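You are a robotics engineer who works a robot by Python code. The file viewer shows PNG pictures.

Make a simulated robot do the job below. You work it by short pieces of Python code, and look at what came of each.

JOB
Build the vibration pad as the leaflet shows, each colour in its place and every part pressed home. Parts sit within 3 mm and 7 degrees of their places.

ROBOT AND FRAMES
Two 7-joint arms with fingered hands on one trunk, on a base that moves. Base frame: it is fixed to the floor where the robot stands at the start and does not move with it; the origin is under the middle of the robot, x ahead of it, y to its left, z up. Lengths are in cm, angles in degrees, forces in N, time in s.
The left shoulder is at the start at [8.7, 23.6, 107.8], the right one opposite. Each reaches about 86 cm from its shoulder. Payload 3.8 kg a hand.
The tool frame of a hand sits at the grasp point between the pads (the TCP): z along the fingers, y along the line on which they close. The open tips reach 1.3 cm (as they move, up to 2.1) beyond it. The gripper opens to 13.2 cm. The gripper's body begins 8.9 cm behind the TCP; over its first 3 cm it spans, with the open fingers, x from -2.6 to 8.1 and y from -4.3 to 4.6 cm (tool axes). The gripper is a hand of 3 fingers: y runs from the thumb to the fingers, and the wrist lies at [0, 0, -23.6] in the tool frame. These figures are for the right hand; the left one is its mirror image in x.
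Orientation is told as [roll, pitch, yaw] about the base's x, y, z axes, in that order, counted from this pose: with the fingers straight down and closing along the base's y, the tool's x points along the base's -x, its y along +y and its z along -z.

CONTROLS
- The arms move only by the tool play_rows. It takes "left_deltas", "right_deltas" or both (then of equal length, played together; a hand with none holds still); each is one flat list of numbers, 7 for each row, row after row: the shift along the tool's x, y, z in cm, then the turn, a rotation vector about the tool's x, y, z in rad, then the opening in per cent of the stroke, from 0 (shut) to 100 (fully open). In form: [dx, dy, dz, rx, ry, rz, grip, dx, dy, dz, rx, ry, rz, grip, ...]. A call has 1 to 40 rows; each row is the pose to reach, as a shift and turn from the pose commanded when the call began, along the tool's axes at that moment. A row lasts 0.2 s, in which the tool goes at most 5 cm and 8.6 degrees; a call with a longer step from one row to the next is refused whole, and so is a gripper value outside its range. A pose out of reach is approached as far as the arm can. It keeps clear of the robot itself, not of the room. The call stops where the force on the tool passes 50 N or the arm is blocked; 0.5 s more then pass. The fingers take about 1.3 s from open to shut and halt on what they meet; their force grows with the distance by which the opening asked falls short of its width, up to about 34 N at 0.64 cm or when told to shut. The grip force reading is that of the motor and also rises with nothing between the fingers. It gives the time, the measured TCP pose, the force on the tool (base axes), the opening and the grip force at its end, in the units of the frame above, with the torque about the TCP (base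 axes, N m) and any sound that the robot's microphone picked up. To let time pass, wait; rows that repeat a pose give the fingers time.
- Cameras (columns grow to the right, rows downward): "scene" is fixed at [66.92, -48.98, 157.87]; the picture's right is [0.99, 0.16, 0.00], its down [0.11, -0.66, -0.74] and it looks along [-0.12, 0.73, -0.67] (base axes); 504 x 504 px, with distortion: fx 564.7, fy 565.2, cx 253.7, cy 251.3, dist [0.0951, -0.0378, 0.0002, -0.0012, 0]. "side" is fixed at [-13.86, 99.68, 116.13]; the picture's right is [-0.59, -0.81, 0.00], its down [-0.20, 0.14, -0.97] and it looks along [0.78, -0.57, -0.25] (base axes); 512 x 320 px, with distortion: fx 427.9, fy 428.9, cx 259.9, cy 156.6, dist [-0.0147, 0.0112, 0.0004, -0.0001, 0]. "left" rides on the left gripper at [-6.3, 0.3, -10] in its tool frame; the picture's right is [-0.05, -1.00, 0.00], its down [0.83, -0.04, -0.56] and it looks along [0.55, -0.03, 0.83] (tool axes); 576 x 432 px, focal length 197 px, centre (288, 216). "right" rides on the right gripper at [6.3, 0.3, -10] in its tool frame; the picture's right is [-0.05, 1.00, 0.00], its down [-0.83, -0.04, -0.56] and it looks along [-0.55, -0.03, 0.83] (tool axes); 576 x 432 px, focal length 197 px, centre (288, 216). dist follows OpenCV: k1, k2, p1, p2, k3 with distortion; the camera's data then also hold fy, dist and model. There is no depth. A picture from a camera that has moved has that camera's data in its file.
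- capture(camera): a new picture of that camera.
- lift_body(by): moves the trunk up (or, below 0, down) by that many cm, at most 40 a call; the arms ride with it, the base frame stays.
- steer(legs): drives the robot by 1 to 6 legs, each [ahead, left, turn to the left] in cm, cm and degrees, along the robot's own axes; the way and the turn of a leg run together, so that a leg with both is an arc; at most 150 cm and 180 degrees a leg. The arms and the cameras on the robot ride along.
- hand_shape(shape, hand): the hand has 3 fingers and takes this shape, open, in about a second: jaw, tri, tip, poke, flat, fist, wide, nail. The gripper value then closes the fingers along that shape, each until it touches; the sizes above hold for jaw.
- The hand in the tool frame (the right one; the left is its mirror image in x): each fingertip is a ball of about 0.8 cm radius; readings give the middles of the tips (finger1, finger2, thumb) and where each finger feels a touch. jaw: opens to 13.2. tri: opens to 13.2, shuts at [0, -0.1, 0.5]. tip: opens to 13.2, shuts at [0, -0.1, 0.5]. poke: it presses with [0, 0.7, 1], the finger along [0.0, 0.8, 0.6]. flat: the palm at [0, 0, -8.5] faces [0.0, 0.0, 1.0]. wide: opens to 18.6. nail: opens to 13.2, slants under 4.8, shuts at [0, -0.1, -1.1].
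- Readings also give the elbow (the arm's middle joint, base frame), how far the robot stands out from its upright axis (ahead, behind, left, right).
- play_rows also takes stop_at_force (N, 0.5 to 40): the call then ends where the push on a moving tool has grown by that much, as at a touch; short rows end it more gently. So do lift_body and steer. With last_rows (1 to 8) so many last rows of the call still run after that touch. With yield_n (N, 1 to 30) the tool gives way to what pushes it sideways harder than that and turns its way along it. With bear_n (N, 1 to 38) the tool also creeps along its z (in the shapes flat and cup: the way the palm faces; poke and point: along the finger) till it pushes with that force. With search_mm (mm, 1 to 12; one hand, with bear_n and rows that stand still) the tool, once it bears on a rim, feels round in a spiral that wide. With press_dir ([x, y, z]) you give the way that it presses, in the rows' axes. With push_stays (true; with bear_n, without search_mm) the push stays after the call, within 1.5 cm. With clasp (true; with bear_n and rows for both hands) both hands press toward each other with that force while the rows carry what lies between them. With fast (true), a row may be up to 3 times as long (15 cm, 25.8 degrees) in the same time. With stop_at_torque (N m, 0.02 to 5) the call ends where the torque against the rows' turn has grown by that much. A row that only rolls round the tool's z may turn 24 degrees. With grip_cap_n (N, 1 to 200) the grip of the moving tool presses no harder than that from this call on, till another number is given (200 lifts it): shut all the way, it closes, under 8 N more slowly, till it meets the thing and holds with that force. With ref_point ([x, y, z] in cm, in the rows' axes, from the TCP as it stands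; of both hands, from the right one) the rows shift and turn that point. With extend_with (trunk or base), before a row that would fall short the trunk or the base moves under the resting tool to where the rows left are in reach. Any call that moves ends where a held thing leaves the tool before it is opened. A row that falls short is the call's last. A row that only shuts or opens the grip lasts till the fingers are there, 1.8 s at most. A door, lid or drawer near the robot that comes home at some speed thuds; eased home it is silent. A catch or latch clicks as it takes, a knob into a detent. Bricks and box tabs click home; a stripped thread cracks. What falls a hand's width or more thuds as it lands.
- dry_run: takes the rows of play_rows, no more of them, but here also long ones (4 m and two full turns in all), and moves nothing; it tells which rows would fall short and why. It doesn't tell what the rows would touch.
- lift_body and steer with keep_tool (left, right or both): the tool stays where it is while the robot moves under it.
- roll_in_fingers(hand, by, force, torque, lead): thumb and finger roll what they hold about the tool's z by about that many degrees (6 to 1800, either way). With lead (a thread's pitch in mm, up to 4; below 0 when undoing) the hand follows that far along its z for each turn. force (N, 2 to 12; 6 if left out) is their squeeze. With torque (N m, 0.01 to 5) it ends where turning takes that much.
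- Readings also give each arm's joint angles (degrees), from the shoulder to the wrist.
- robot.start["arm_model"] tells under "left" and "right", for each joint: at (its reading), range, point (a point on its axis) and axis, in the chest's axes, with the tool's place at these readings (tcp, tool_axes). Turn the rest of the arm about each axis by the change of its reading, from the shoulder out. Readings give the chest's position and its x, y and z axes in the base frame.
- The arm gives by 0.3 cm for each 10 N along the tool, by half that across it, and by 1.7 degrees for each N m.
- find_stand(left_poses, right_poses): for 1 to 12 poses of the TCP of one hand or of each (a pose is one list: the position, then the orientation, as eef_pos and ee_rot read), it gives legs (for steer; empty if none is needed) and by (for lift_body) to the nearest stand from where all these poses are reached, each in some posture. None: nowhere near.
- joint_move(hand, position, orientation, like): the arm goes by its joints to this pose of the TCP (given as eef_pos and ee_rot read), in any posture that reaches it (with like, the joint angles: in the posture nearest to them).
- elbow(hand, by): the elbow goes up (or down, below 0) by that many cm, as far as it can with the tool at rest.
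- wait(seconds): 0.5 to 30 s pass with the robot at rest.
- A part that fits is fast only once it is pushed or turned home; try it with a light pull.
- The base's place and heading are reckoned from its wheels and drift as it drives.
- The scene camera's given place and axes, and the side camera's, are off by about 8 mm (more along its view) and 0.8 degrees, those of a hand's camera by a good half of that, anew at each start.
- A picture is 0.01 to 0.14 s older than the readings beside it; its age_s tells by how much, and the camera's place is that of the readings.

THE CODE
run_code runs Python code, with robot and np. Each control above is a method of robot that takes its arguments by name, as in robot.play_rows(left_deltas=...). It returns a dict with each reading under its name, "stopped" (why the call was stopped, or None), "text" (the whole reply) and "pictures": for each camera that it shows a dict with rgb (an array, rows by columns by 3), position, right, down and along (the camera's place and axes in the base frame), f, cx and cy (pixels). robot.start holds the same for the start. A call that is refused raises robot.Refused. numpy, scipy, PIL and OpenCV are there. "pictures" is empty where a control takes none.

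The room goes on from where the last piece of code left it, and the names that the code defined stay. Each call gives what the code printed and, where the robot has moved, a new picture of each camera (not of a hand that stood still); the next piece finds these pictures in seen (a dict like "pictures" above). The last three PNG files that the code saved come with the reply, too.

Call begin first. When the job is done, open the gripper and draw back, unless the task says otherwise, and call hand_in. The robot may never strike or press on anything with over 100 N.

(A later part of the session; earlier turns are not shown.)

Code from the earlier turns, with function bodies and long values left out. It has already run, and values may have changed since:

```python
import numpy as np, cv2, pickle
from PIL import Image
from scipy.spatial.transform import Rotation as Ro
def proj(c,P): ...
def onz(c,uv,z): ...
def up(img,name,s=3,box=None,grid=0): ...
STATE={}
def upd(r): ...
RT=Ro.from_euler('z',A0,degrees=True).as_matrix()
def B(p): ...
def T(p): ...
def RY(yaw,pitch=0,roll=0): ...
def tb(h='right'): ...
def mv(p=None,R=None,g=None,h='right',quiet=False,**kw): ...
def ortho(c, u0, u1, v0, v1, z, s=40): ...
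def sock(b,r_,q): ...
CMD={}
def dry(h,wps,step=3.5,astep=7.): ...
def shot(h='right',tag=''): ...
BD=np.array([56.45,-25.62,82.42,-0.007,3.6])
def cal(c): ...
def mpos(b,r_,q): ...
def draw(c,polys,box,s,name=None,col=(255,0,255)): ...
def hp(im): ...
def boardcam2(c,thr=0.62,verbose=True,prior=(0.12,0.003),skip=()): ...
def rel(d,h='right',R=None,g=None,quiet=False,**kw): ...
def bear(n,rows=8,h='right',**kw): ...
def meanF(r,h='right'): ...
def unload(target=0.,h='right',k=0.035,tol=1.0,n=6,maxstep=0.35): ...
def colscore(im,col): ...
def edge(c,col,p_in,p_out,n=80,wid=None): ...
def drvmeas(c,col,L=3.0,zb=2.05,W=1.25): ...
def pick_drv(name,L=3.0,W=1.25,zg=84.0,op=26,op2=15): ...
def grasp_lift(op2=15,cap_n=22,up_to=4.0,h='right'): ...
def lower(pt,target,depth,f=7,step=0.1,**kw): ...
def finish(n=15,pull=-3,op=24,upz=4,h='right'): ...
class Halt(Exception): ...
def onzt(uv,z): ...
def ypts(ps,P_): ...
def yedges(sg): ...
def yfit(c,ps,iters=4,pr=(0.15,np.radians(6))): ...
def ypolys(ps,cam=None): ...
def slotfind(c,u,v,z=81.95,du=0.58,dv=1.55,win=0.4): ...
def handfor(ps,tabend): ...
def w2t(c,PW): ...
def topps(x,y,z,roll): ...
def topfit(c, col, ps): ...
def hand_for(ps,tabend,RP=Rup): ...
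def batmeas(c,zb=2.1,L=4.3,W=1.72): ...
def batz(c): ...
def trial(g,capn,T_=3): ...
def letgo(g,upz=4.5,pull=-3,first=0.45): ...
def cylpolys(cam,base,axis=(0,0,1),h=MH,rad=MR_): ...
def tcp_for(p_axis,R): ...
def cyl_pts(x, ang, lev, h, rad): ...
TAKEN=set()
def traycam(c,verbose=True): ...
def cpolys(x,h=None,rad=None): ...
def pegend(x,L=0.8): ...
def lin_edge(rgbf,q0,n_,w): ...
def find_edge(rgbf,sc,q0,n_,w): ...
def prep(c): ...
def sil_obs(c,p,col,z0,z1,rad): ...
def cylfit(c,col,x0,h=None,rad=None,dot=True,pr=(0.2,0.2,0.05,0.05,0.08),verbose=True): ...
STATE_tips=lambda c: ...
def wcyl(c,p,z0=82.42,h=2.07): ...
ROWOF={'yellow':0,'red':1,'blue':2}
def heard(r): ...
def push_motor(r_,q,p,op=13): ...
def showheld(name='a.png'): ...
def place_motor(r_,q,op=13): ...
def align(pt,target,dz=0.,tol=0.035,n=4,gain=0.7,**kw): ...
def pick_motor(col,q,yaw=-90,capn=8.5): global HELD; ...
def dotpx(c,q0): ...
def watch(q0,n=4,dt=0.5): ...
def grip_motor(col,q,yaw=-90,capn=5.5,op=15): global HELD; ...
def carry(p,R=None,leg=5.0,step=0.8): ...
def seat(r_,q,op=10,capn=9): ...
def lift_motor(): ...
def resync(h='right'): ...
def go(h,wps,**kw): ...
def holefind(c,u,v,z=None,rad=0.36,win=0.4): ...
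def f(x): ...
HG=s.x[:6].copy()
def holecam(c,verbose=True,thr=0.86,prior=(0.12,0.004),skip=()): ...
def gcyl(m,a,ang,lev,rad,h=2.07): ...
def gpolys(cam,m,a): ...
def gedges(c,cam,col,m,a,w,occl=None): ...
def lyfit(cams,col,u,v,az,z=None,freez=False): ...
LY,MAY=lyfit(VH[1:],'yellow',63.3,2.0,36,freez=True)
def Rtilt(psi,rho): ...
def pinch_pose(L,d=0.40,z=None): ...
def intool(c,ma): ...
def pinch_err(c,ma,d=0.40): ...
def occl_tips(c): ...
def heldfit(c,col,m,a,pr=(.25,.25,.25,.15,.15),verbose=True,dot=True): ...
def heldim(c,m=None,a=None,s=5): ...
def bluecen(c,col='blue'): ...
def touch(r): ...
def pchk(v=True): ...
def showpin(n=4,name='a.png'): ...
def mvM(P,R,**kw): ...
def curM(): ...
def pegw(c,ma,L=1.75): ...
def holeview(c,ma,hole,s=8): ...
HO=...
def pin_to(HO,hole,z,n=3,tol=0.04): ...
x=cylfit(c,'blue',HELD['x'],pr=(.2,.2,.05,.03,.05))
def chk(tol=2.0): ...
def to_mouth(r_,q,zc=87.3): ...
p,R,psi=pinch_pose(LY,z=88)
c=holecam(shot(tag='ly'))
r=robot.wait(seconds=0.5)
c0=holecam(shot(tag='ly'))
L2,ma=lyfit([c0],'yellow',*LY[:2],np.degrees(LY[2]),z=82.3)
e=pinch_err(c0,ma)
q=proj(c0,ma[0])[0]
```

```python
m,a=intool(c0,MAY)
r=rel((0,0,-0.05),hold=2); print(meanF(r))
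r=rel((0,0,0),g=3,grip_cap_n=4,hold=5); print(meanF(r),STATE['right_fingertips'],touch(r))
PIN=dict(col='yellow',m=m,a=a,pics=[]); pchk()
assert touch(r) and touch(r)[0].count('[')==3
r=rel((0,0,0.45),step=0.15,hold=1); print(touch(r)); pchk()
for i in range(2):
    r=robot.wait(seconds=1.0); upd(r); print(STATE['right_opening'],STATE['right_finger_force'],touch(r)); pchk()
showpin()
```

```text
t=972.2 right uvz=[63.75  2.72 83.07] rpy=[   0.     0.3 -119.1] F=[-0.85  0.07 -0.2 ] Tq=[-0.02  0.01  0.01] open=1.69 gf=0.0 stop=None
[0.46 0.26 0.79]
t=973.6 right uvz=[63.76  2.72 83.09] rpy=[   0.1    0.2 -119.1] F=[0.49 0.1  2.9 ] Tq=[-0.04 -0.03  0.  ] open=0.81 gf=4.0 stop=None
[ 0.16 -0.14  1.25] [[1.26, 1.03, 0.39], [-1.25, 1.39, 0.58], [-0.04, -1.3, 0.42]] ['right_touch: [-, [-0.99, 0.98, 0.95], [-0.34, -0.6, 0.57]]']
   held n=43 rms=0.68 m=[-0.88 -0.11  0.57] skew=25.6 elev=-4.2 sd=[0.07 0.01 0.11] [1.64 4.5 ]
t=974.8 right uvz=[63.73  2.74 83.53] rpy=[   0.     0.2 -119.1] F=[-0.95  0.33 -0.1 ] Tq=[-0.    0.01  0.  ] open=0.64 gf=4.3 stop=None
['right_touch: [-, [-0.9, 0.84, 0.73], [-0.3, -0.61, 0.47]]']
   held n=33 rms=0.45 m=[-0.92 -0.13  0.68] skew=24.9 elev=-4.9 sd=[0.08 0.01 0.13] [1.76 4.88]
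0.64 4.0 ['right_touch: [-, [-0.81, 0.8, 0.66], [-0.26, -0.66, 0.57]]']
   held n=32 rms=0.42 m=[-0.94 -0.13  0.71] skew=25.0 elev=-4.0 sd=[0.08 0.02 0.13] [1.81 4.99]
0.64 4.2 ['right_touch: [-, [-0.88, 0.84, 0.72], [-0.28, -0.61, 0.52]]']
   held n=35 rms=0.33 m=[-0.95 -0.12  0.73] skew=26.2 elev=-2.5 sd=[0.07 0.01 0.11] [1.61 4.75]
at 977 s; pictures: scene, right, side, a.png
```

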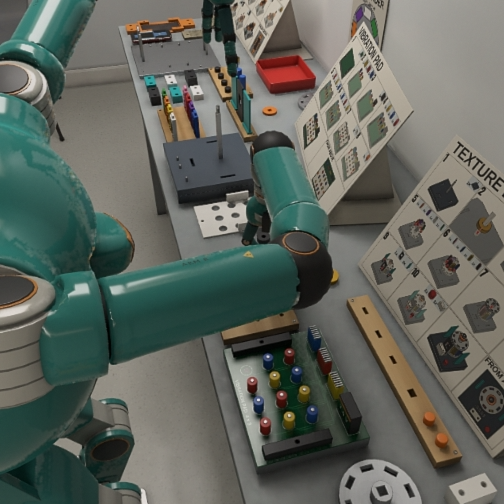

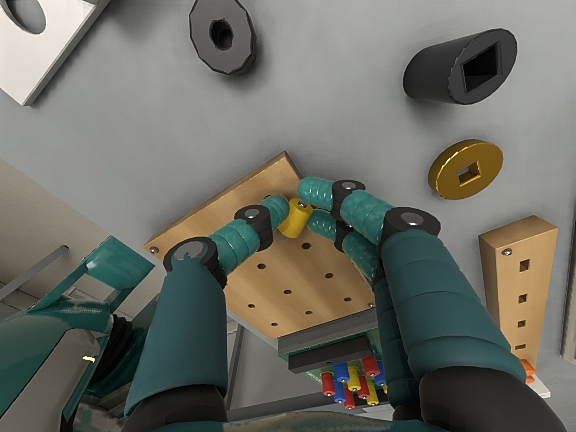

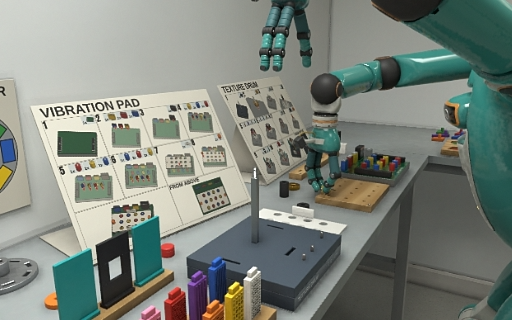

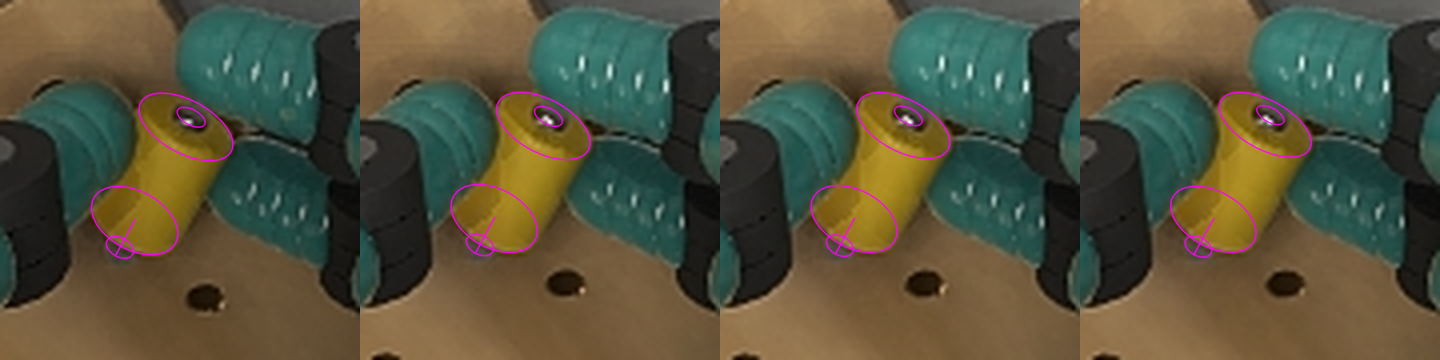

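```python
try:
    rel((0,0,0.2),quiet=True); M0=curM(); M1=mpos(HG,1,0); M1[2]=M0[2]; M1[1]-=1.0
    r=mvM(M1,RY(-100),astep=3,step=0.6,quiet=True); print(touch(r)); pchk()
    M2=mpos(HG,1,0); M2[2]=84.7; M2[:2]+=[0.15,0.2]
    mvM((curM()[0],curM()[1],84.4),RY(-100),step=0.5,quiet=True); M0=curM()
    for i,rho in enumerate((25,50,65)):
        r=mvM(M0+(M2-M0)*(i+1)/3,Rtilt(-100,rho),astep=2.5,step=0.5,stop_at_force=6,quiet=True); print(touch(r),STATE['right_opening'],STATE['right_finger_force'],T(STATE['right_elbow'])); pchk()
        assert not r['stopped']
    if STATE['right_elbow'][2]<94: r=robot.elbow(hand='right',by=4); upd(r); print(r['stopped'],T(STATE['right_elbow']))
    r=mvM(curM(),Rtilt(-100,75),astep=2.5,stop_at_force=5); print(touch(r),T(STATE['right_elbow'])); pchk()
    MM=np.mean([c['ma'][0] for c in PIN['pics'][-7:]],0); AA=np.mean([c['ma'][1] for c in PIN['pics'][-7:]],0); print(MM,AA)
    c=pin_to(HO,(1,0),81.95)
    cs=robot.capture(camera='side')['pictures']['side']
    Image.fromarray(np.hstack([up(c,None,8,(260,195,320,260)),holeview(c,(MM,AA),HO)])).save('b.png')
    up(cs,'c.png',10,(320,165,400,215))
finally: showpin()
```

```text
['right_touch: [-, [-0.9, 0.84, 0.69], [-0.31, -0.61, 0.47]]']
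   held n=36 rms=0.44 m=[-0.9  -0.1   0.67] skew=26.3 elev=-1.3 sd=[0.06 0.01 0.1 ] [1.64 4.66]
['right_touch: [-, [-0.91, 0.8, 0.75], [-0.25, -0.57, 0.57]]'] 0.63 4.2 [ 57.49 -35.17 107.49]
   held n=33 rms=0.35 m=[-0.93 -0.12  0.7 ] skew=25.1 elev=-6.2 sd=[0.09 0.01 0.13] [1.73 4.89]
['right_touch: [-, [-0.89, 0.8, 0.73], [-0.26, -0.63, 0.5]]'] 0.63 3.8 [ 54.16 -41.5  101.22]
   held n=28 rms=0.26 m=[-0.94 -0.11  0.7 ] skew=24.6 elev=-6.2 sd=[0.1  0.02 0.15] [1.86 5.14]
['right_touch: [-, [-0.95, 0.86, 0.75], [-0.28, -0.62, 0.52]]'] 0.63 4.0 [ 50.03 -44.56  95.59]
   held n=29 rms=0.23 m=[-1.02 -0.09  0.81] skew=25.3 elev=-3.1 sd=[0.09 0.01 0.13] [1.68 4.97]
t=989.0 right uvz=[57.59  2.81 85.18] rpy=[ 56.2  62.1 -64.6] F=[ 0.16 -0.85  0.8 ] Tq=[-0.02 -0.    0.03] open=0.63 gf=4.1 stop=None
['right_touch: [-, [-0.85, 0.82, 0.69], [-0.27, -0.61, 0.62]]'] [ 45.97 -45.99  91.76]
   held n=29 rms=0.22 m=[-1.02 -0.09  0.82] skew=25.1 elev=-3.7 sd=[0.09 0.02 0.13] [1.77 5.03]
[-0.96 -0.11  0.73] [ 0.9   0.43 -0.07]
   pin [57.91  2.72 82.51] err [-0.09 -0.05 -0.56]
   pin [57.79  2.73 81.97] err [ 0.03 -0.05 -0.02]
   pin [57.81  2.69 81.96] err [ 0.01 -0.01 -0.01]
at 991 s; pictures: scene, right, side, b.png, c.png, a.png
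```

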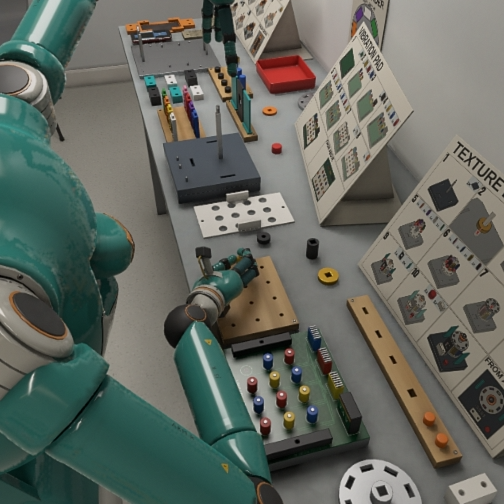

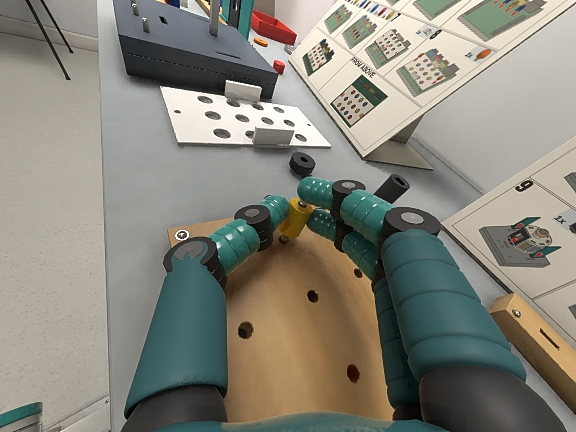

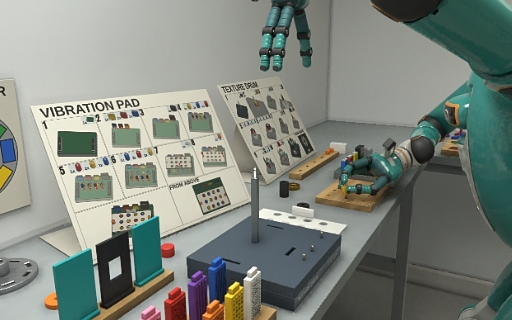

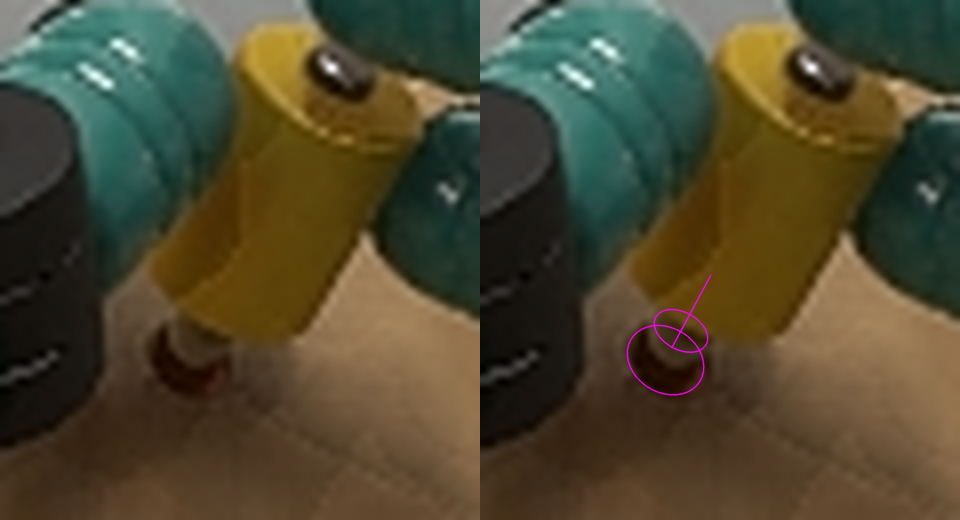

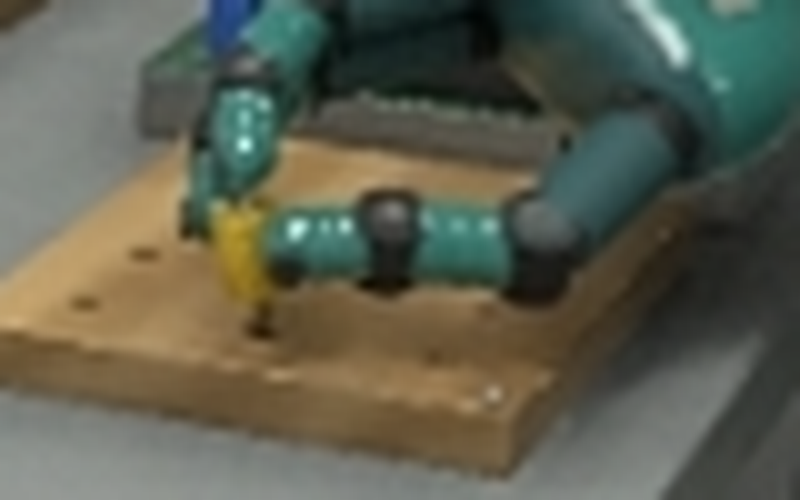

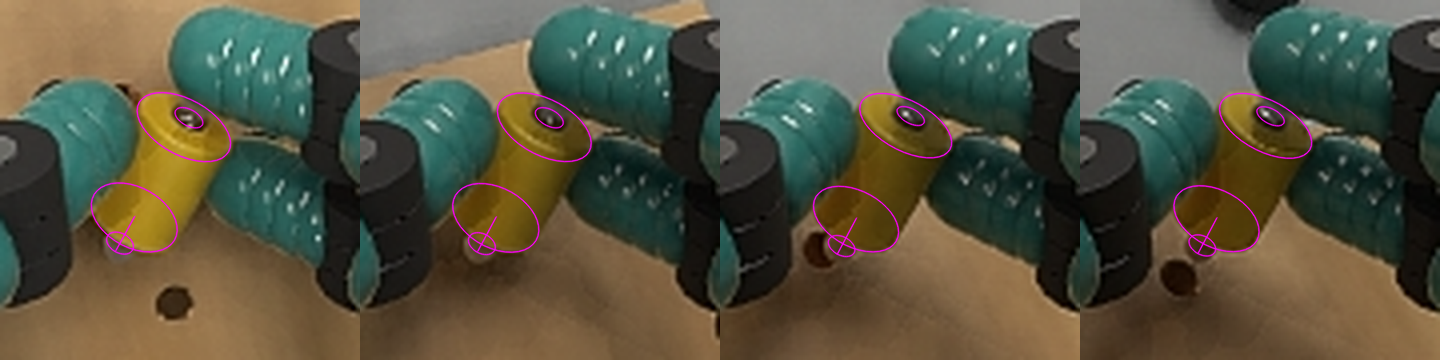

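```python
ims=[]
for d in ((0,0,-0.48),(-0.03,-0.03,-0.5)):
    r=rel(d,step=0.06,stop_at_force=2); print(touch(r))
    c=holecam(shot(tag='ly'),skip=((1,0),),verbose=False); p,a=pegw(c,(MM,AA)); print(p); m,a=heldfit(c,'yellow',MM,AA); ims.append(up(c,None,6,(250,180,330,260)))
    if r['stopped']: break
if p[2]<81.2 and abs(m[1]-MM[1])<0.08 and abs(np.degrees(np.arctan2(a[1],a[0]))-25)<4:
    r=rel((0,0,0),g=12,hold=3)
    r=rel((0,0,3.2),step=0.4,stop_at_force=3); c=holecam(shot(tag='ly'),skip=((1,0),))
    ims.append(draw(c,wcyl(c,HO,z0=81.5),(230,200,310,280),6))
Image.fromarray(np.hstack(ims)).save('a.png')
```

```text
t=992.7 right uvz=[57.59  2.59 84.29] rpy=[ 56.3  62.  -64.4] F=[-0.22 -0.01 -0.1 ] Tq=[-0.03  0.03  0.01] open=0.63 gf=3.8 stop=None
['right_touch: [-, [-0.89, 0.76, 0.67], [-0.35, -0.56, 0.59]]']
[57.87  2.59 81.43]
   held n=29 rms=0.21 m=[-0.94 -0.11  0.7 ] skew=25.6 elev=-5.3 sd=[0.09 0.01 0.13] [1.55 4.62]
t=994.9 right uvz=[57.63  2.73 83.83] rpy=[ 56.5  62.1 -64.2] F=[-0.18  0.08  1.2 ] Tq=[-0.   -0.01  0.01] open=0.61 gf=4.1 stop=None
['right_touch: [-, [-0.91, 0.81, 0.77], [-0.36, -0.58, 0.51]]']
[57.77  2.64 81.02]
   held n=28 rms=0.19 m=[-0.95 -0.09  0.74] skew=25.1 elev=-5.2 sd=[0.09 0.02 0.14] [1.63 4.63]
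t=996.5 right uvz=[57.65  2.74 83.78] rpy=[ 56.4  62.1 -64.4] F=[-0.15  0.4  -0.2 ] Tq=[-0.03  0.03 -0.01] open=1.43 gf=0.0 stop=None
t=998.7 right uvz=[57.47  2.65 86.94] rpy=[ 56.4  62.1 -64.4] F=[-0.27  0.13 -0.5 ] Tq=[ 0.   -0.02 -0.02] open=1.43 gf=0.0 stop=None
   holes 6 rms 0.09 tcp [57.52  2.62 87.  ] vis-read [-0.03  0.01 -0.02]
at 999 s; pictures: scene, right, side, a.png
```

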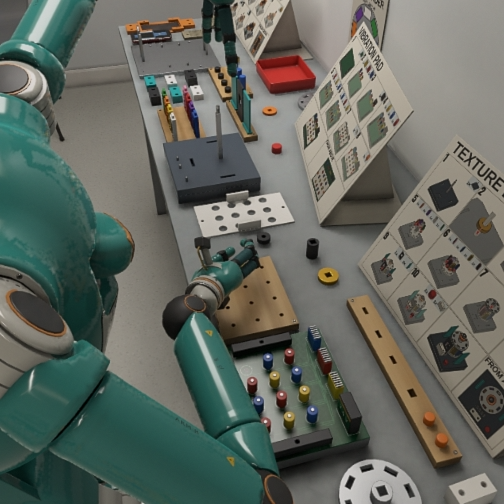

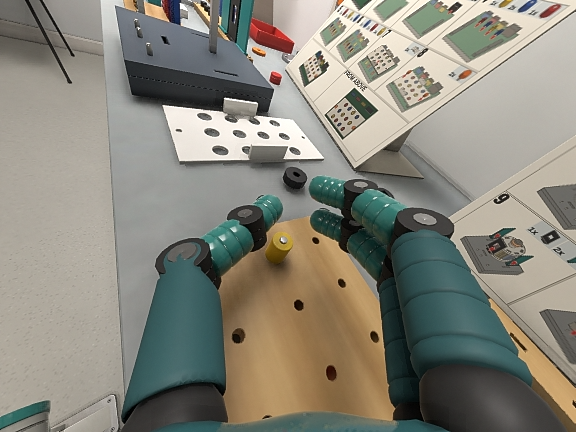

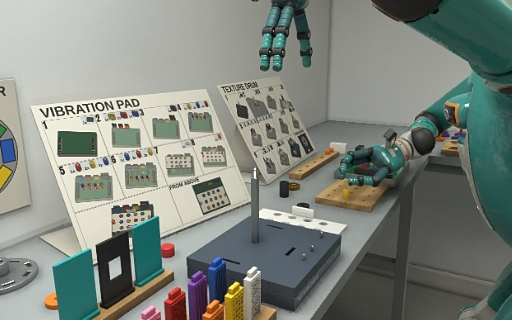

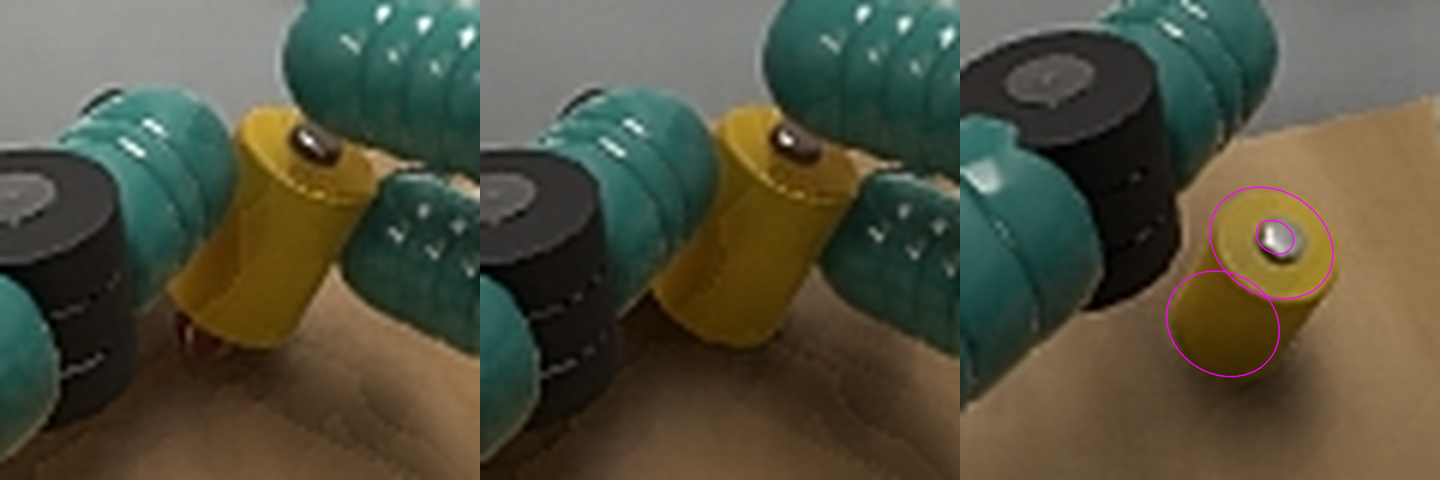

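```python
rel((0,0,1.5),step=1,quiet=True)
for rho in (50,25,0): mvM((57.8,2.0,88.5),Rtilt(-100,rho),astep=5,quiet=True)
ROWOF['yellow']=1; TAKEN.discard((1,0))
try:
    grip_motor('yellow',0,capn=5.5); lift_motor()
    p=T(CMD['right'][0])
    carry((p[0],-1.2,p[2]),leg=2.0,step=0.5)
    rel((0,0,87.3-p[2]),step=0.5,quiet=True); print(chk())
    carry((p[0]+0.5,1.0,87.3),leg=3,step=0.5)
    carry((55.5,-12,87.3),leg=4,step=0.6)
    to_mouth(2,0); seat(2,0)
finally: showheld()
```

```text
before grip [0.03 0.22 0.8 ]
t=1009.4 right uvz=[57.59  2.5  83.41] rpy=[  3.    0.1 -90. ] F=[-0.86  0.51 -0.4 ] Tq=[-0.03  0.01  0.04] open=0.56 gf=5.4 stop=None
    [[0.64, 0.8, 0.49], [-0.54, 0.73, 0.5], [-0.06, -0.56, 0.51]]
   yellow fit n=49 rms=0.37 mid=[0.02 0.35 0.79] tilt=[-0.48  3.9 ] peg=[0.04 0.23] dot=[303.6 214.3]
   dot [303.53 214.36] range [0.05 0.01] grip 5.5 open 0.56
   yellow fit n=49 rms=0.52 mid=[0.04 0.37 0.78] tilt=[-1.01  2.64] peg=[0.07 0.29] dot=[303.5 214.4]
    [-0.06  0.04]
   carry drift [[-1.28, 0.59], [-1.26, 0.56]]
[-1.29  0.55]
   carry drift [[-1.83, 0.9]]
   carry drift [[-1.03, 1.22], [-1.03, 1.19], [-1.04, 1.23], [-1.02, 1.25]]
   carry drift [[-1.85, 1.1], [-1.88, 1.14]]
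   yellow fit n=49 rms=1.00 mid=[-0.02  0.31  0.78] tilt=[-1.55  1.04] peg=[0.03 0.27] dot=[301.6 215.6]
patches [0, 10, 12, 18, 19, 20] rms 0.05 tcp(vis) [ 52.52 -20.22  85.59] rpy [  2.54   0.2  -89.89] vis-read [-0.05  0.02  0.04]
   at [ 52.92 -20.21  82.98] err [-0.04  0.01]
t=1032.2 right uvz=[ 52.48 -20.15  84.74] rpy=[  2.6   0.3 -90. ] F=[-0.03 -0.54 -0.3 ] Tq=[ 0.01 -0.03  0.  ] open=0.34 gf=5.0 stop=stopped in row 16 (right hand): the force on the tool changed by as much as was asked; the commanded pose now lies on the row's line, as far along as the tool got
   now [ 52.94 -20.17  82.16] err [-0.06 -0.03]
   dot shift [-1.68  1.55]
   grip 6.0 [ 52.94 -20.17  82.17] [-1.07  1.34]
   >> ['heard: snap']
t=1036.8 right uvz=[ 52.48 -20.26  83.87] rpy=[  2.8   0.2 -90. ] F=[ 1.47 -1.57  9.5 ] Tq=[-0.01 -0.04  0.01] open=0.33 gf=9.4 stop=None
   pin end [ 52.98 -20.18  81.33]
   unload: z 83.92 F [ 1.13  0.16 -1.66] []
   unload: z 83.94 F [ 2.38 -0.69 -2.89] []
   pull [ 2.38 -0.69 -2.89] rose 0.04
   unload: z 83.93 F [ 1.12 -0.22 -0.36] []
t=1044.5 right uvz=[ 52.45 -20.31  87.54] rpy=[  2.6   0.2 -90.1] F=[ 0.36 -0.17  0.1 ] Tq=[-0.02 -0.04 -0.02] open=1.34 gf=0.1 stop=None
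   top offset [0.   0.03]
at 1045 s; pictures: scene, right, side, a.png
```

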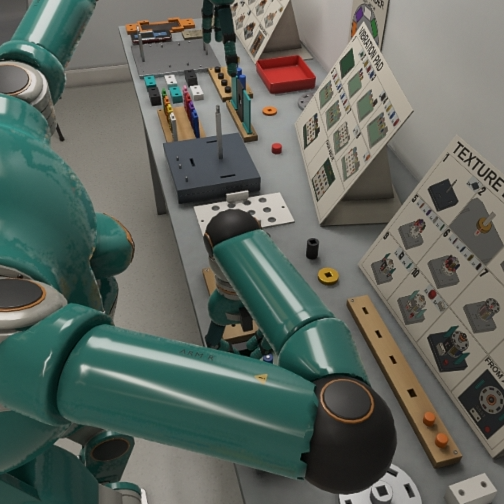

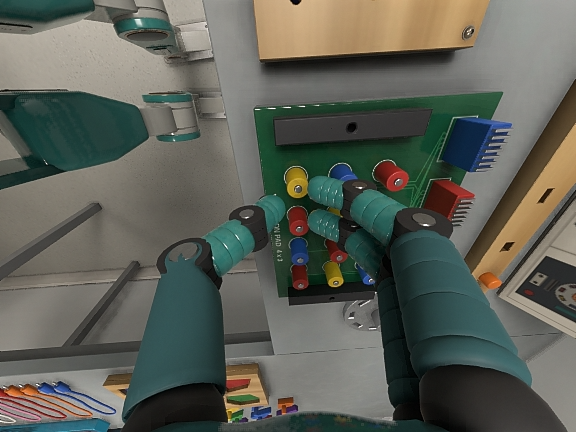

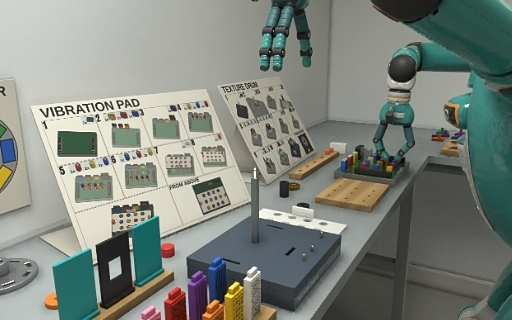

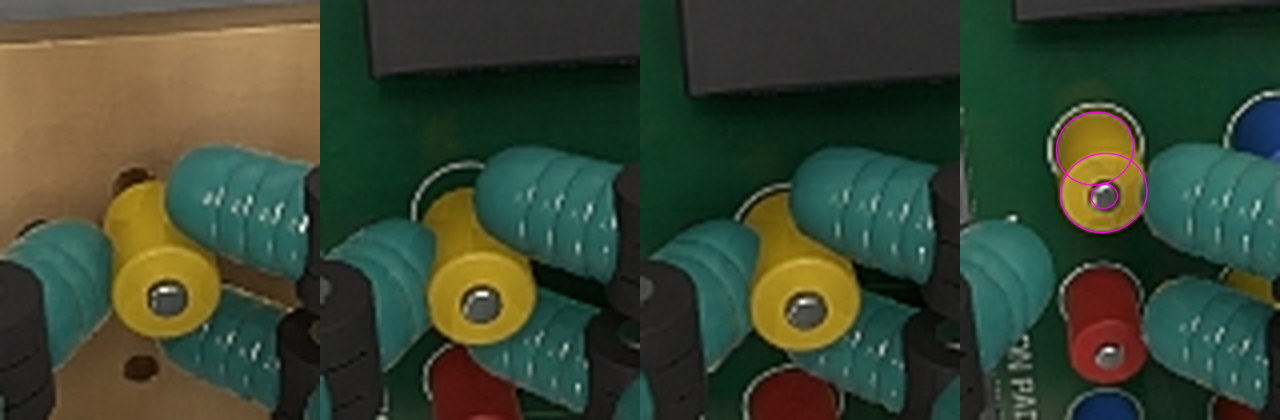

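```python
rel((0,0,3),step=1.5,quiet=True)
mv((58,-30,93),RY(-90),70,step=2.5); cB=boardcam2(shot(tag='board'))
Image.fromarray(ortho(cB,48,70,-39,-12,84.5,36)).save('a.png')
print(T(CMD['left'][0]))
dry('left',[(B((47,42,116)),None,100)],step=3)
for yw in (0,-20):
    dry('right',[(B((60,0,94)),RY(yw),80),(B((63.9,20.5,94)),RY(yw),80),(B((63.9,20.5,82.5)),RY(yw),80)],step=8,astep=20)
```

```text
t=1046.8 right uvz=[ 58.03 -30.12  93.03] rpy=[ -0.    0.1 -89.9] F=[ 0.05 -0.36 -0.4 ] Tq=[ 0.   -0.01 -0.02] open=9.16 gf=0.1 stop=None
patches [16, 17, 18, 19, 20, 21, 22, 23] rms 0.05 tcp(vis) [ 58.01 -30.05  93.14] rpy [ -0.     0.12 -89.81] vis-read [0.   0.04 0.12]
[ 61.53  27.22 113.91]
every row is in reach
left fingertips at the last pose, as now bent (base frame): [[22.8, 65.1, 115.5], [20.6, 64.1, 115.5], [28.0, 51.1, 115.6]]
right hand would fall short: row 8, 9, 10 (row 8: the arm would meet the other arm; short by 5.8 cm and 0.0 degrees; no clear posture reaches the last pose from here; it does with the base 7.1 cm ahead and 7.1 to the left; it does with the tool turned by [27.0, 13.0, 0.0] degrees about the base axes; with extend_with the robot looks for a place from which the rows are in reach)
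right fingertips at the last pose, as now bent (base frame): [[46.0, 50.0, 81.8], [48.1, 51.0, 81.7], [51.6, 40.6, 81.8]]
right hand would fall short: row 7, 8, 9 (row 7: the arm would meet the other arm; short by 5.8 cm and 0.0 degrees; no clear posture reaches the last pose from here; it does with the base 7.1 cm ahead and 7.1 to the left; it does with the tool turned by [30.0, 3.0, 0.0] degrees about the base axes; with extend_with the robot looks for a place from which the rows are in reach)
right fingertips at the last pose, as now bent (base frame): [[47.7, 50.9, 81.8], [50.1, 51.1, 81.7], [49.8, 40.1, 81.8]]
at 1047 s; pictures: scene, right, side, a.png
```

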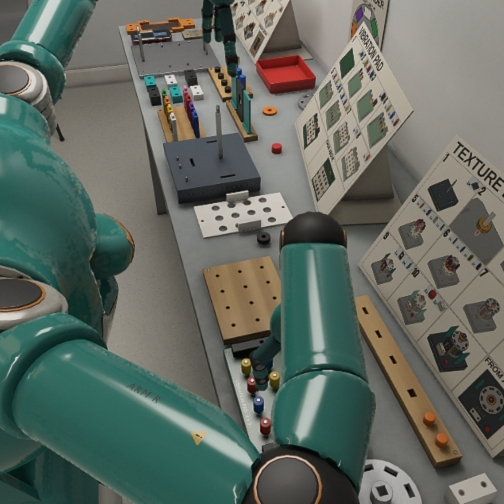

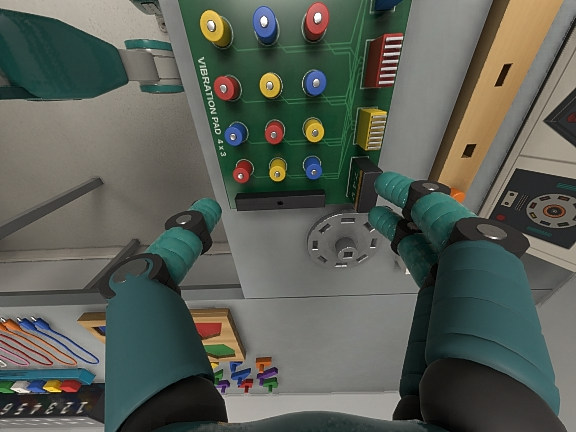

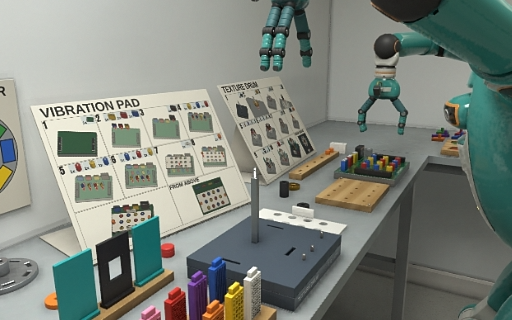

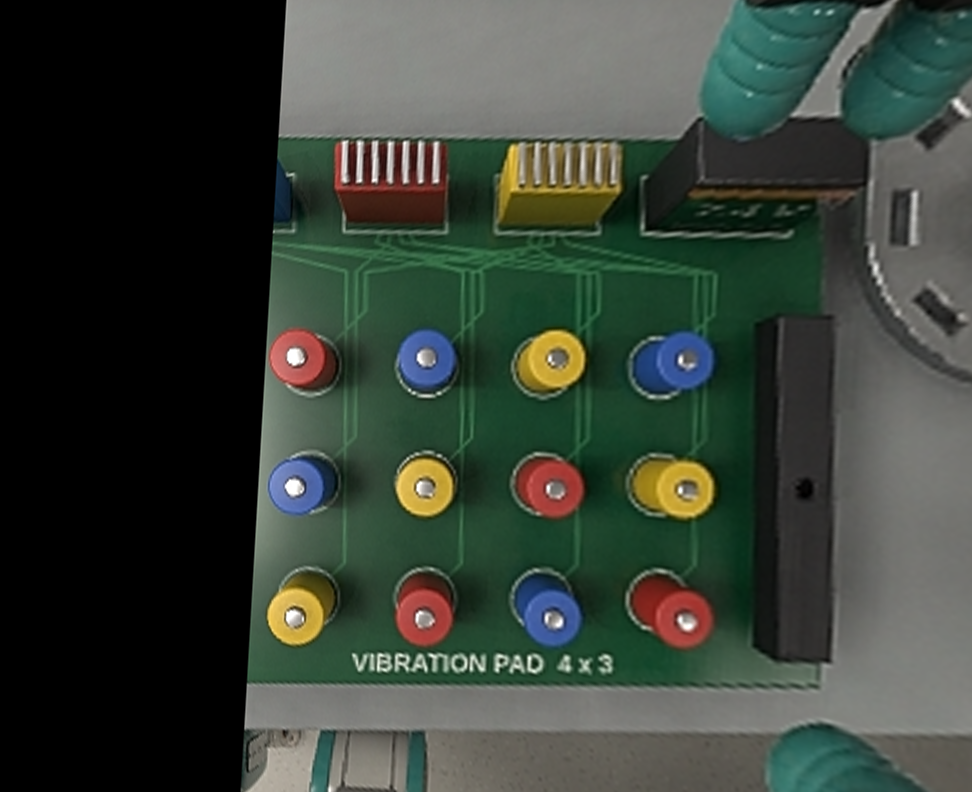

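```python
mv((47,44,116),None,100,h='left',step=3)
for yw in (0,-20):
    dry('right',[(B((60,0,94)),RY(yw),80),(B((63.9,20.5,94)),RY(yw),80),(B((63.9,20.5,82.5)),RY(yw),80)],step=8,astep=20)
```

```text
t=1048.8 left uvz=[ 46.95  43.94 116.08] rpy=[-0.3  0.   0.2] F=[ 0.24 -0.66 -1.2 ] Tq=[-0.01 -0.   -0.02] open=13.19 gf=0.0 stop=None
right hand would fall short: row 8, 9, 10 (row 8: joint 2 at its end (1 is at the shoulder); short by 3.1 cm and 0.0 degrees; no clear posture reaches the last pose from here; it does with the base 7.1 cm ahead and 7.1 to the left; it does with the tool turned by [27.0, 13.0, 0.0] degrees about the base axes; with extend_with the robot looks for a place from which the rows are in reach)
right fingertips at the last pose, as now bent (base frame): [[46.0, 50.0, 81.8], [48.1, 51.0, 81.7], [51.6, 40.6, 81.8]]
right hand would fall short: row 7, 8, 9 (row 7: joint 2 at its end (1 is at the shoulder); short by 3.1 cm and 0.0 degrees; no clear posture reaches the last pose from here; it does with the base 7.1 cm ahead and 7.1 to the left; it does with the tool turned by [30.0, 3.0, 0.0] degrees about the base axes; with extend_with the robot looks for a place from which the rows are in reach)
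right fingertips at the last pose, as now bent (base frame): [[47.7, 50.9, 81.8], [50.1, 51.1, 81.7], [49.8, 40.1, 81.8]]
at 1049 s; pictures: scene, left, side
```

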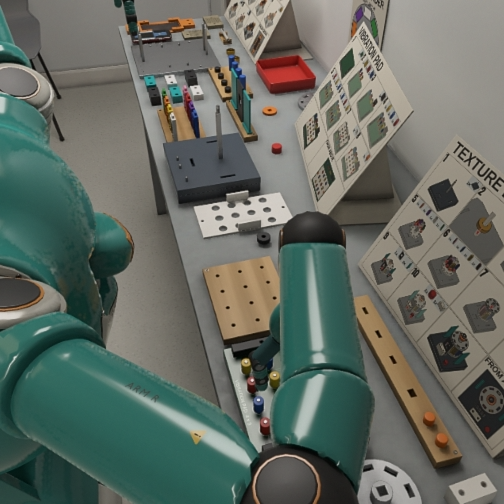

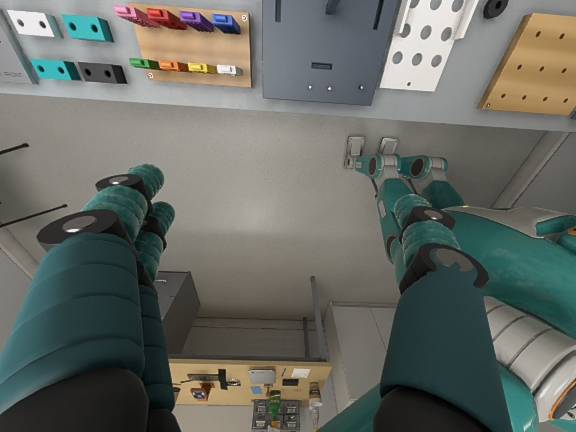

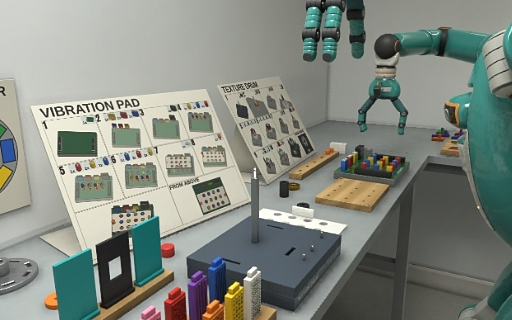

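```python
def P6(p,yaw): return list(B(p))+[0,0,yaw+25]
r=robot.find_stand(right_poses=[P6((64.5,22,82.5),0),P6((64.5,22,90),0),P6((60,0,90),-45),P6((56.45,-25.6,86),-90),P6((56.45,-25.6,92),-90)]); print(r['text'])
r=robot.find_stand(right_poses=[P6((66,25,82.5),0),P6((66,25,94),0),P6((56.45,-25.6,86),-90),P6((56.45,-25.6,94),-90),P6((76.6,-39,84),-90)]); print(r['text'])
print(STATE['stands out'],T([21.54,0.29,0]))
```

```text
legs: [[7.5, 15.0, 0.0]]
by: -10.0
legs: [[15.0, 22.5, 0.0]]
by: 0.0
[45.8, 28.0, 61.2, 55.3] [19.64 -8.84  0.  ]
at 1049 s; pictures: scene, side
```

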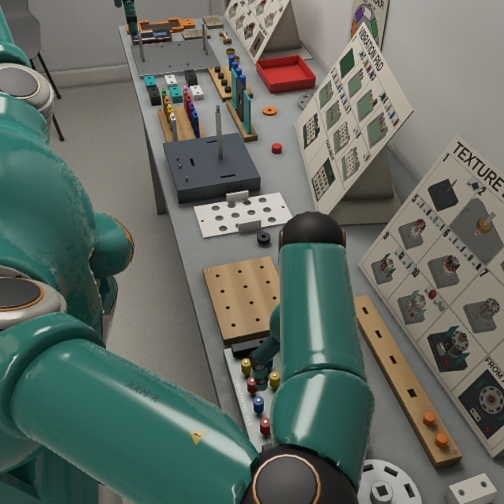

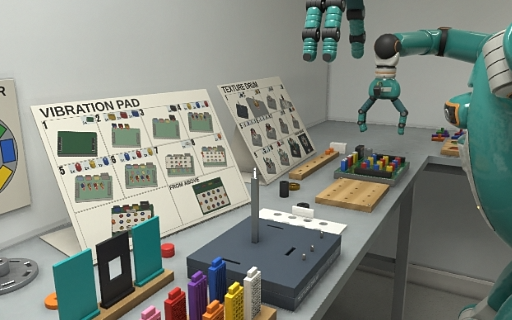

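```python
mv((56,-28,94),RY(-60),70,quiet=True)
r=robot.steer(legs=[[3,24,0]]); upd(r); print(r['stopped'],STATE['robot x, y, heading'],[l for l in r['text'].split('\n') if 'heard' in l or 'bump' in l]); resync(); resync('left'); tb()
mv((60,-4,89),RY(-60),70,quiet=True)
c=cal(shot(tag='tray')); Image.fromarray(ortho(c,50,66,-13,7,81.5,32)).save('a.png'); c=holecam(c); print(np.degrees(Ro.from_matrix(c['tR']@cal(shot())['tR'].T).as_rotvec()))
```

```text
None [14.42, 22.4, 25.1] []
t=1053.1 right uvz=[58.98 -4.47 93.99] rpy=[  0.   -0.4 -60. ] F=[-0.09  0.04 -0.2 ] Tq=[ 0.   -0.01  0.02] open=9.17 gf=0.0 stop=None
few holes
[0. 0. 0.]
at 1054 s; pictures: scene, right, left, side, a.png
```

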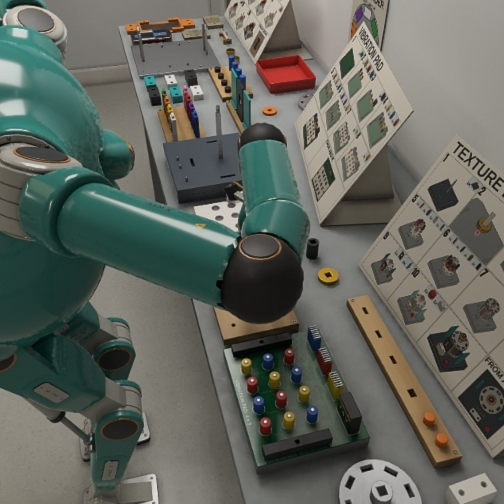

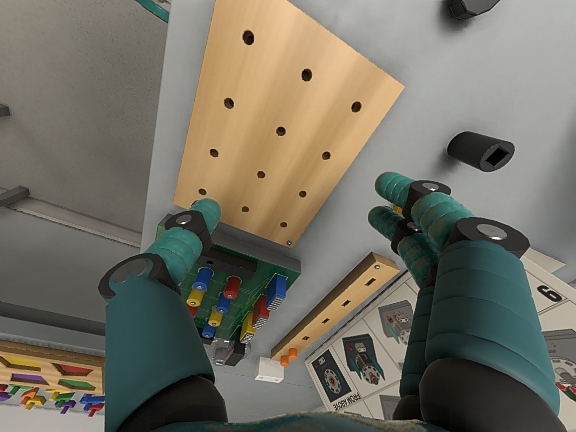

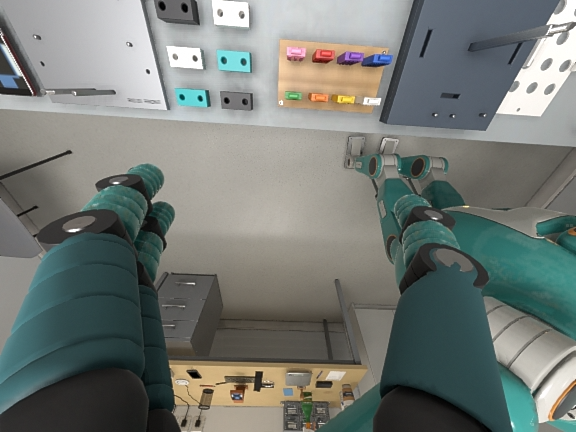

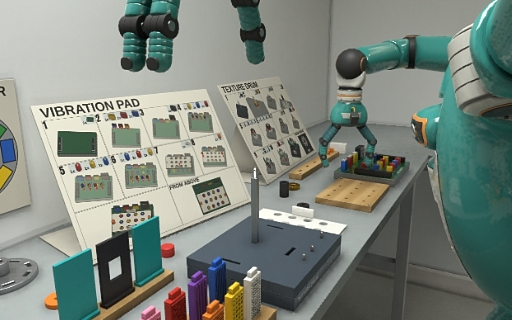

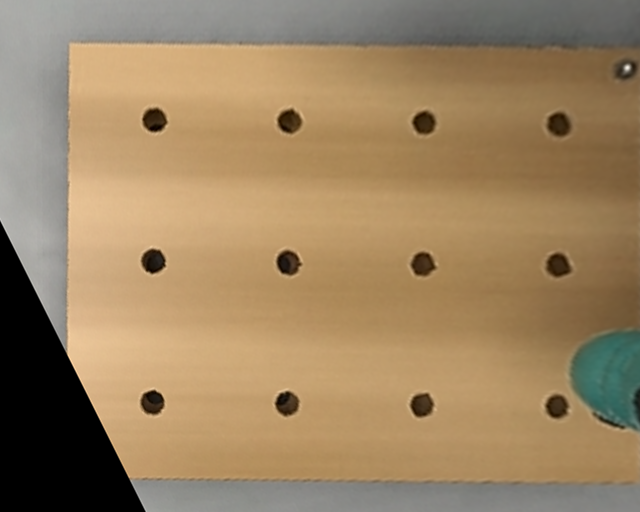

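```python
ODO=np.array([0.,0.5,0.])   # du, dv, dyaw(deg) about the point (58,-14)
def odofix(r):
    if not isinstance(r,dict): return r
    Rz=Ro.from_euler('z',ODO[2],degrees=True).as_matrix(); p0=B([58,-14,0]); d=B([ODO[0],ODO[1],0])
    P_=lambda p:Rz@(np.array(p,float)-p0)+p0+d
    for k in list(r):
        if k.endswith('_eef_pos') or k.endswith('_elbow'): r[k]=list(np.round(P_(r[k]),3))
        elif k.endswith('_ee_rot'): r[k]=[r[k][0],r[k][1],r[k][2]+ODO[2]]
    for n,c in (r.get('pictures') or {}).items():
        if n in ('left','right'):
            c['position']=P_(c['position'])
            for k in ('right','down','along'): c[k]=Rz@np.array(c[k],float)
    return r
class Odo:
    def __init__(s,rb): s.rb=rb
    def __getattr__(s,k):
        a=getattr(s.rb,k)
        if k in ('play_rows','wait','capture','lift_body','steer','elbow','hand_shape','joint_move'): return lambda **kw: odofix(a(**kw))
        return a
if not isinstance(robot,Odo): RB0=robot; robot=Odo(RB0)
upd(robot.wait(seconds=0.5)); resync(); resync('left'); tb()
def dv(c):
    c0=cal(c); return T(c0['tp']),T(c['tp']-c0['tp']),np.degrees(Ro.from_matrix(c['tR']@c0['tR'].T).as_rotvec())
c=holecam(shot(tag='tray'),prior=(0.3,0.01))
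```

```text
t=1054.5 right uvz=[59.97 -3.71 89.  ] rpy=[  0.2   0.  -60. ] F=[ 0.83  0.6  -0.1 ] Tq=[ 0.   -0.01  0.02] open=9.17 gf=0.1 stop=None
   holes 12 rms 0.09 tcp [60.06 -3.78 88.98] vis-read [-0.02 -0.06 -0.01]
at 1054 s; pictures: scene, side
```

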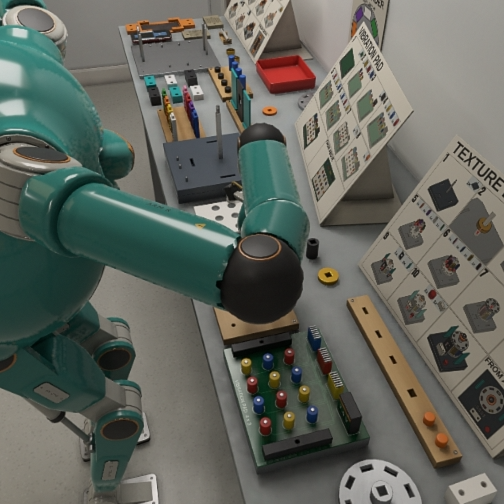

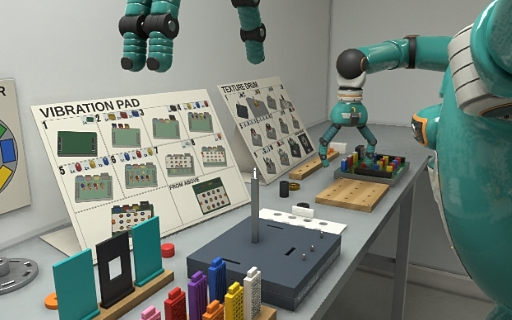

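```python
print(type(robot))
if not isinstance(robot,Odo): robot=Odo(RB0); print('rewrapped')
DR=[]
for p,yw,fn in (((58,-3,89),-90,holecam),((60,0,89),-30,holecam),((58,-24,91),-90,boardcam2),((60,-30,91),-90,boardcam2)):
    mv(p,RY(yw),70,quiet=True); c0=cal(shot(tag='odo')); c=fn(c0,prior=(0.3,0.01),verbose=False)
    pts=B([57.8,-3.6,81.5]) if fn is holecam else B([58,-25.6,82.42]); pr=onz(c0,proj(c,pts),pts[2])[0]
    DR.append(T(pts-pr)); print(T(pts-pr),np.degrees(Ro.from_matrix(c['tR']@c0['tR'].T).as_rotvec()),STATE['right_joint angles'])
```

```text
<class '__main__.Robot'>
rewrapped
[ 0.08 -0.11  0.  ] [ 0.11 -0.15  0.03] [89.4, 71.4, -68.1, 133.9, 88.9, -86.1, 82.8]
[ 0.07 -0.19  0.  ] [ 0.17 -0.04 -0.06] [93.1, 65.5, -70.6, 128.5, 89.0, -86.2, 23.8]
[ 0.06 -0.14  0.  ] [ 0.02 -0.4   0.12] [78.0, 109.6, -67.0, 127.2, 99.4, -73.2, 38.2]
[ 0.05 -0.06  0.  ] [-0.02 -0.18  0.09] [75.5, 111.2, -68.1, 116.4, 102.3, -72.1, 24.8]
at 1061 s; pictures: scene, right, side
```

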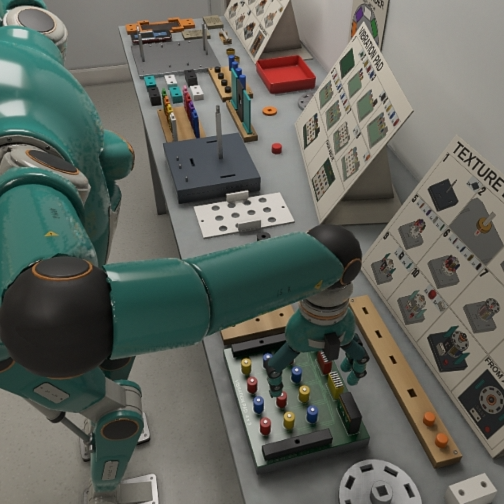

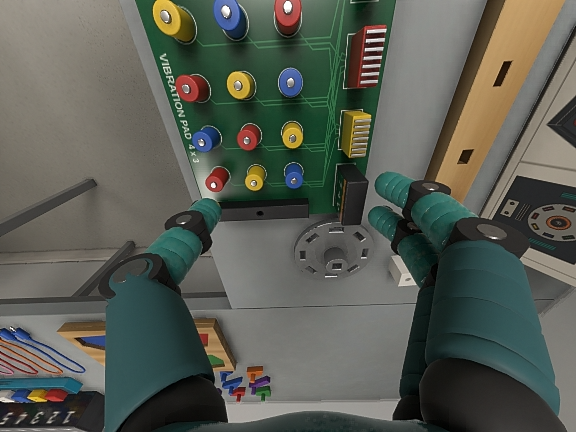

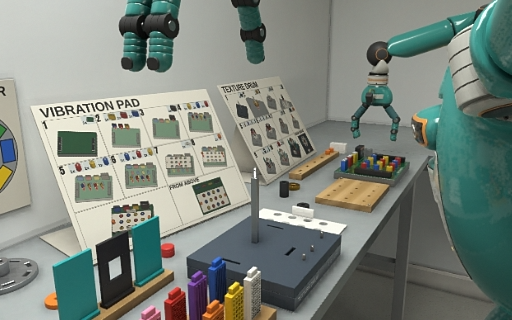

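```python
def wrap(rb): return rb if isinstance(rb,Odo) else Odo(rb)
robot=wrap(robot)
ODO[:2]+=[0.06,-0.12]; upd(robot.wait(seconds=0.5)); resync()
VC=[]
mv((60,-5,93),RY(-60),70,quiet=True)
for p,yw in (((62,10,91),-90),((66,12,91),-60),((66,19,91),0),((72,18,92),0),((61,19,90),0),((63,19,90),-30)):
    mv(p,RY(yw),75,quiet=True); VC.append(cal(shot(tag='cover')))
Image.fromarray(np.vstack([np.hstack([ortho(c,51,77,9,31,80.25,22) for c in VC[i:i+3]]) for i in (0,3)])).save('a.png')
Image.fromarray(np.vstack([np.hstack([c['rgb'] for c in VC[i:i+3]]) for i in (0,3)])).save('b.png')
```

```text
at 1072 s; pictures: scene, right, side, a.png, b.png
```

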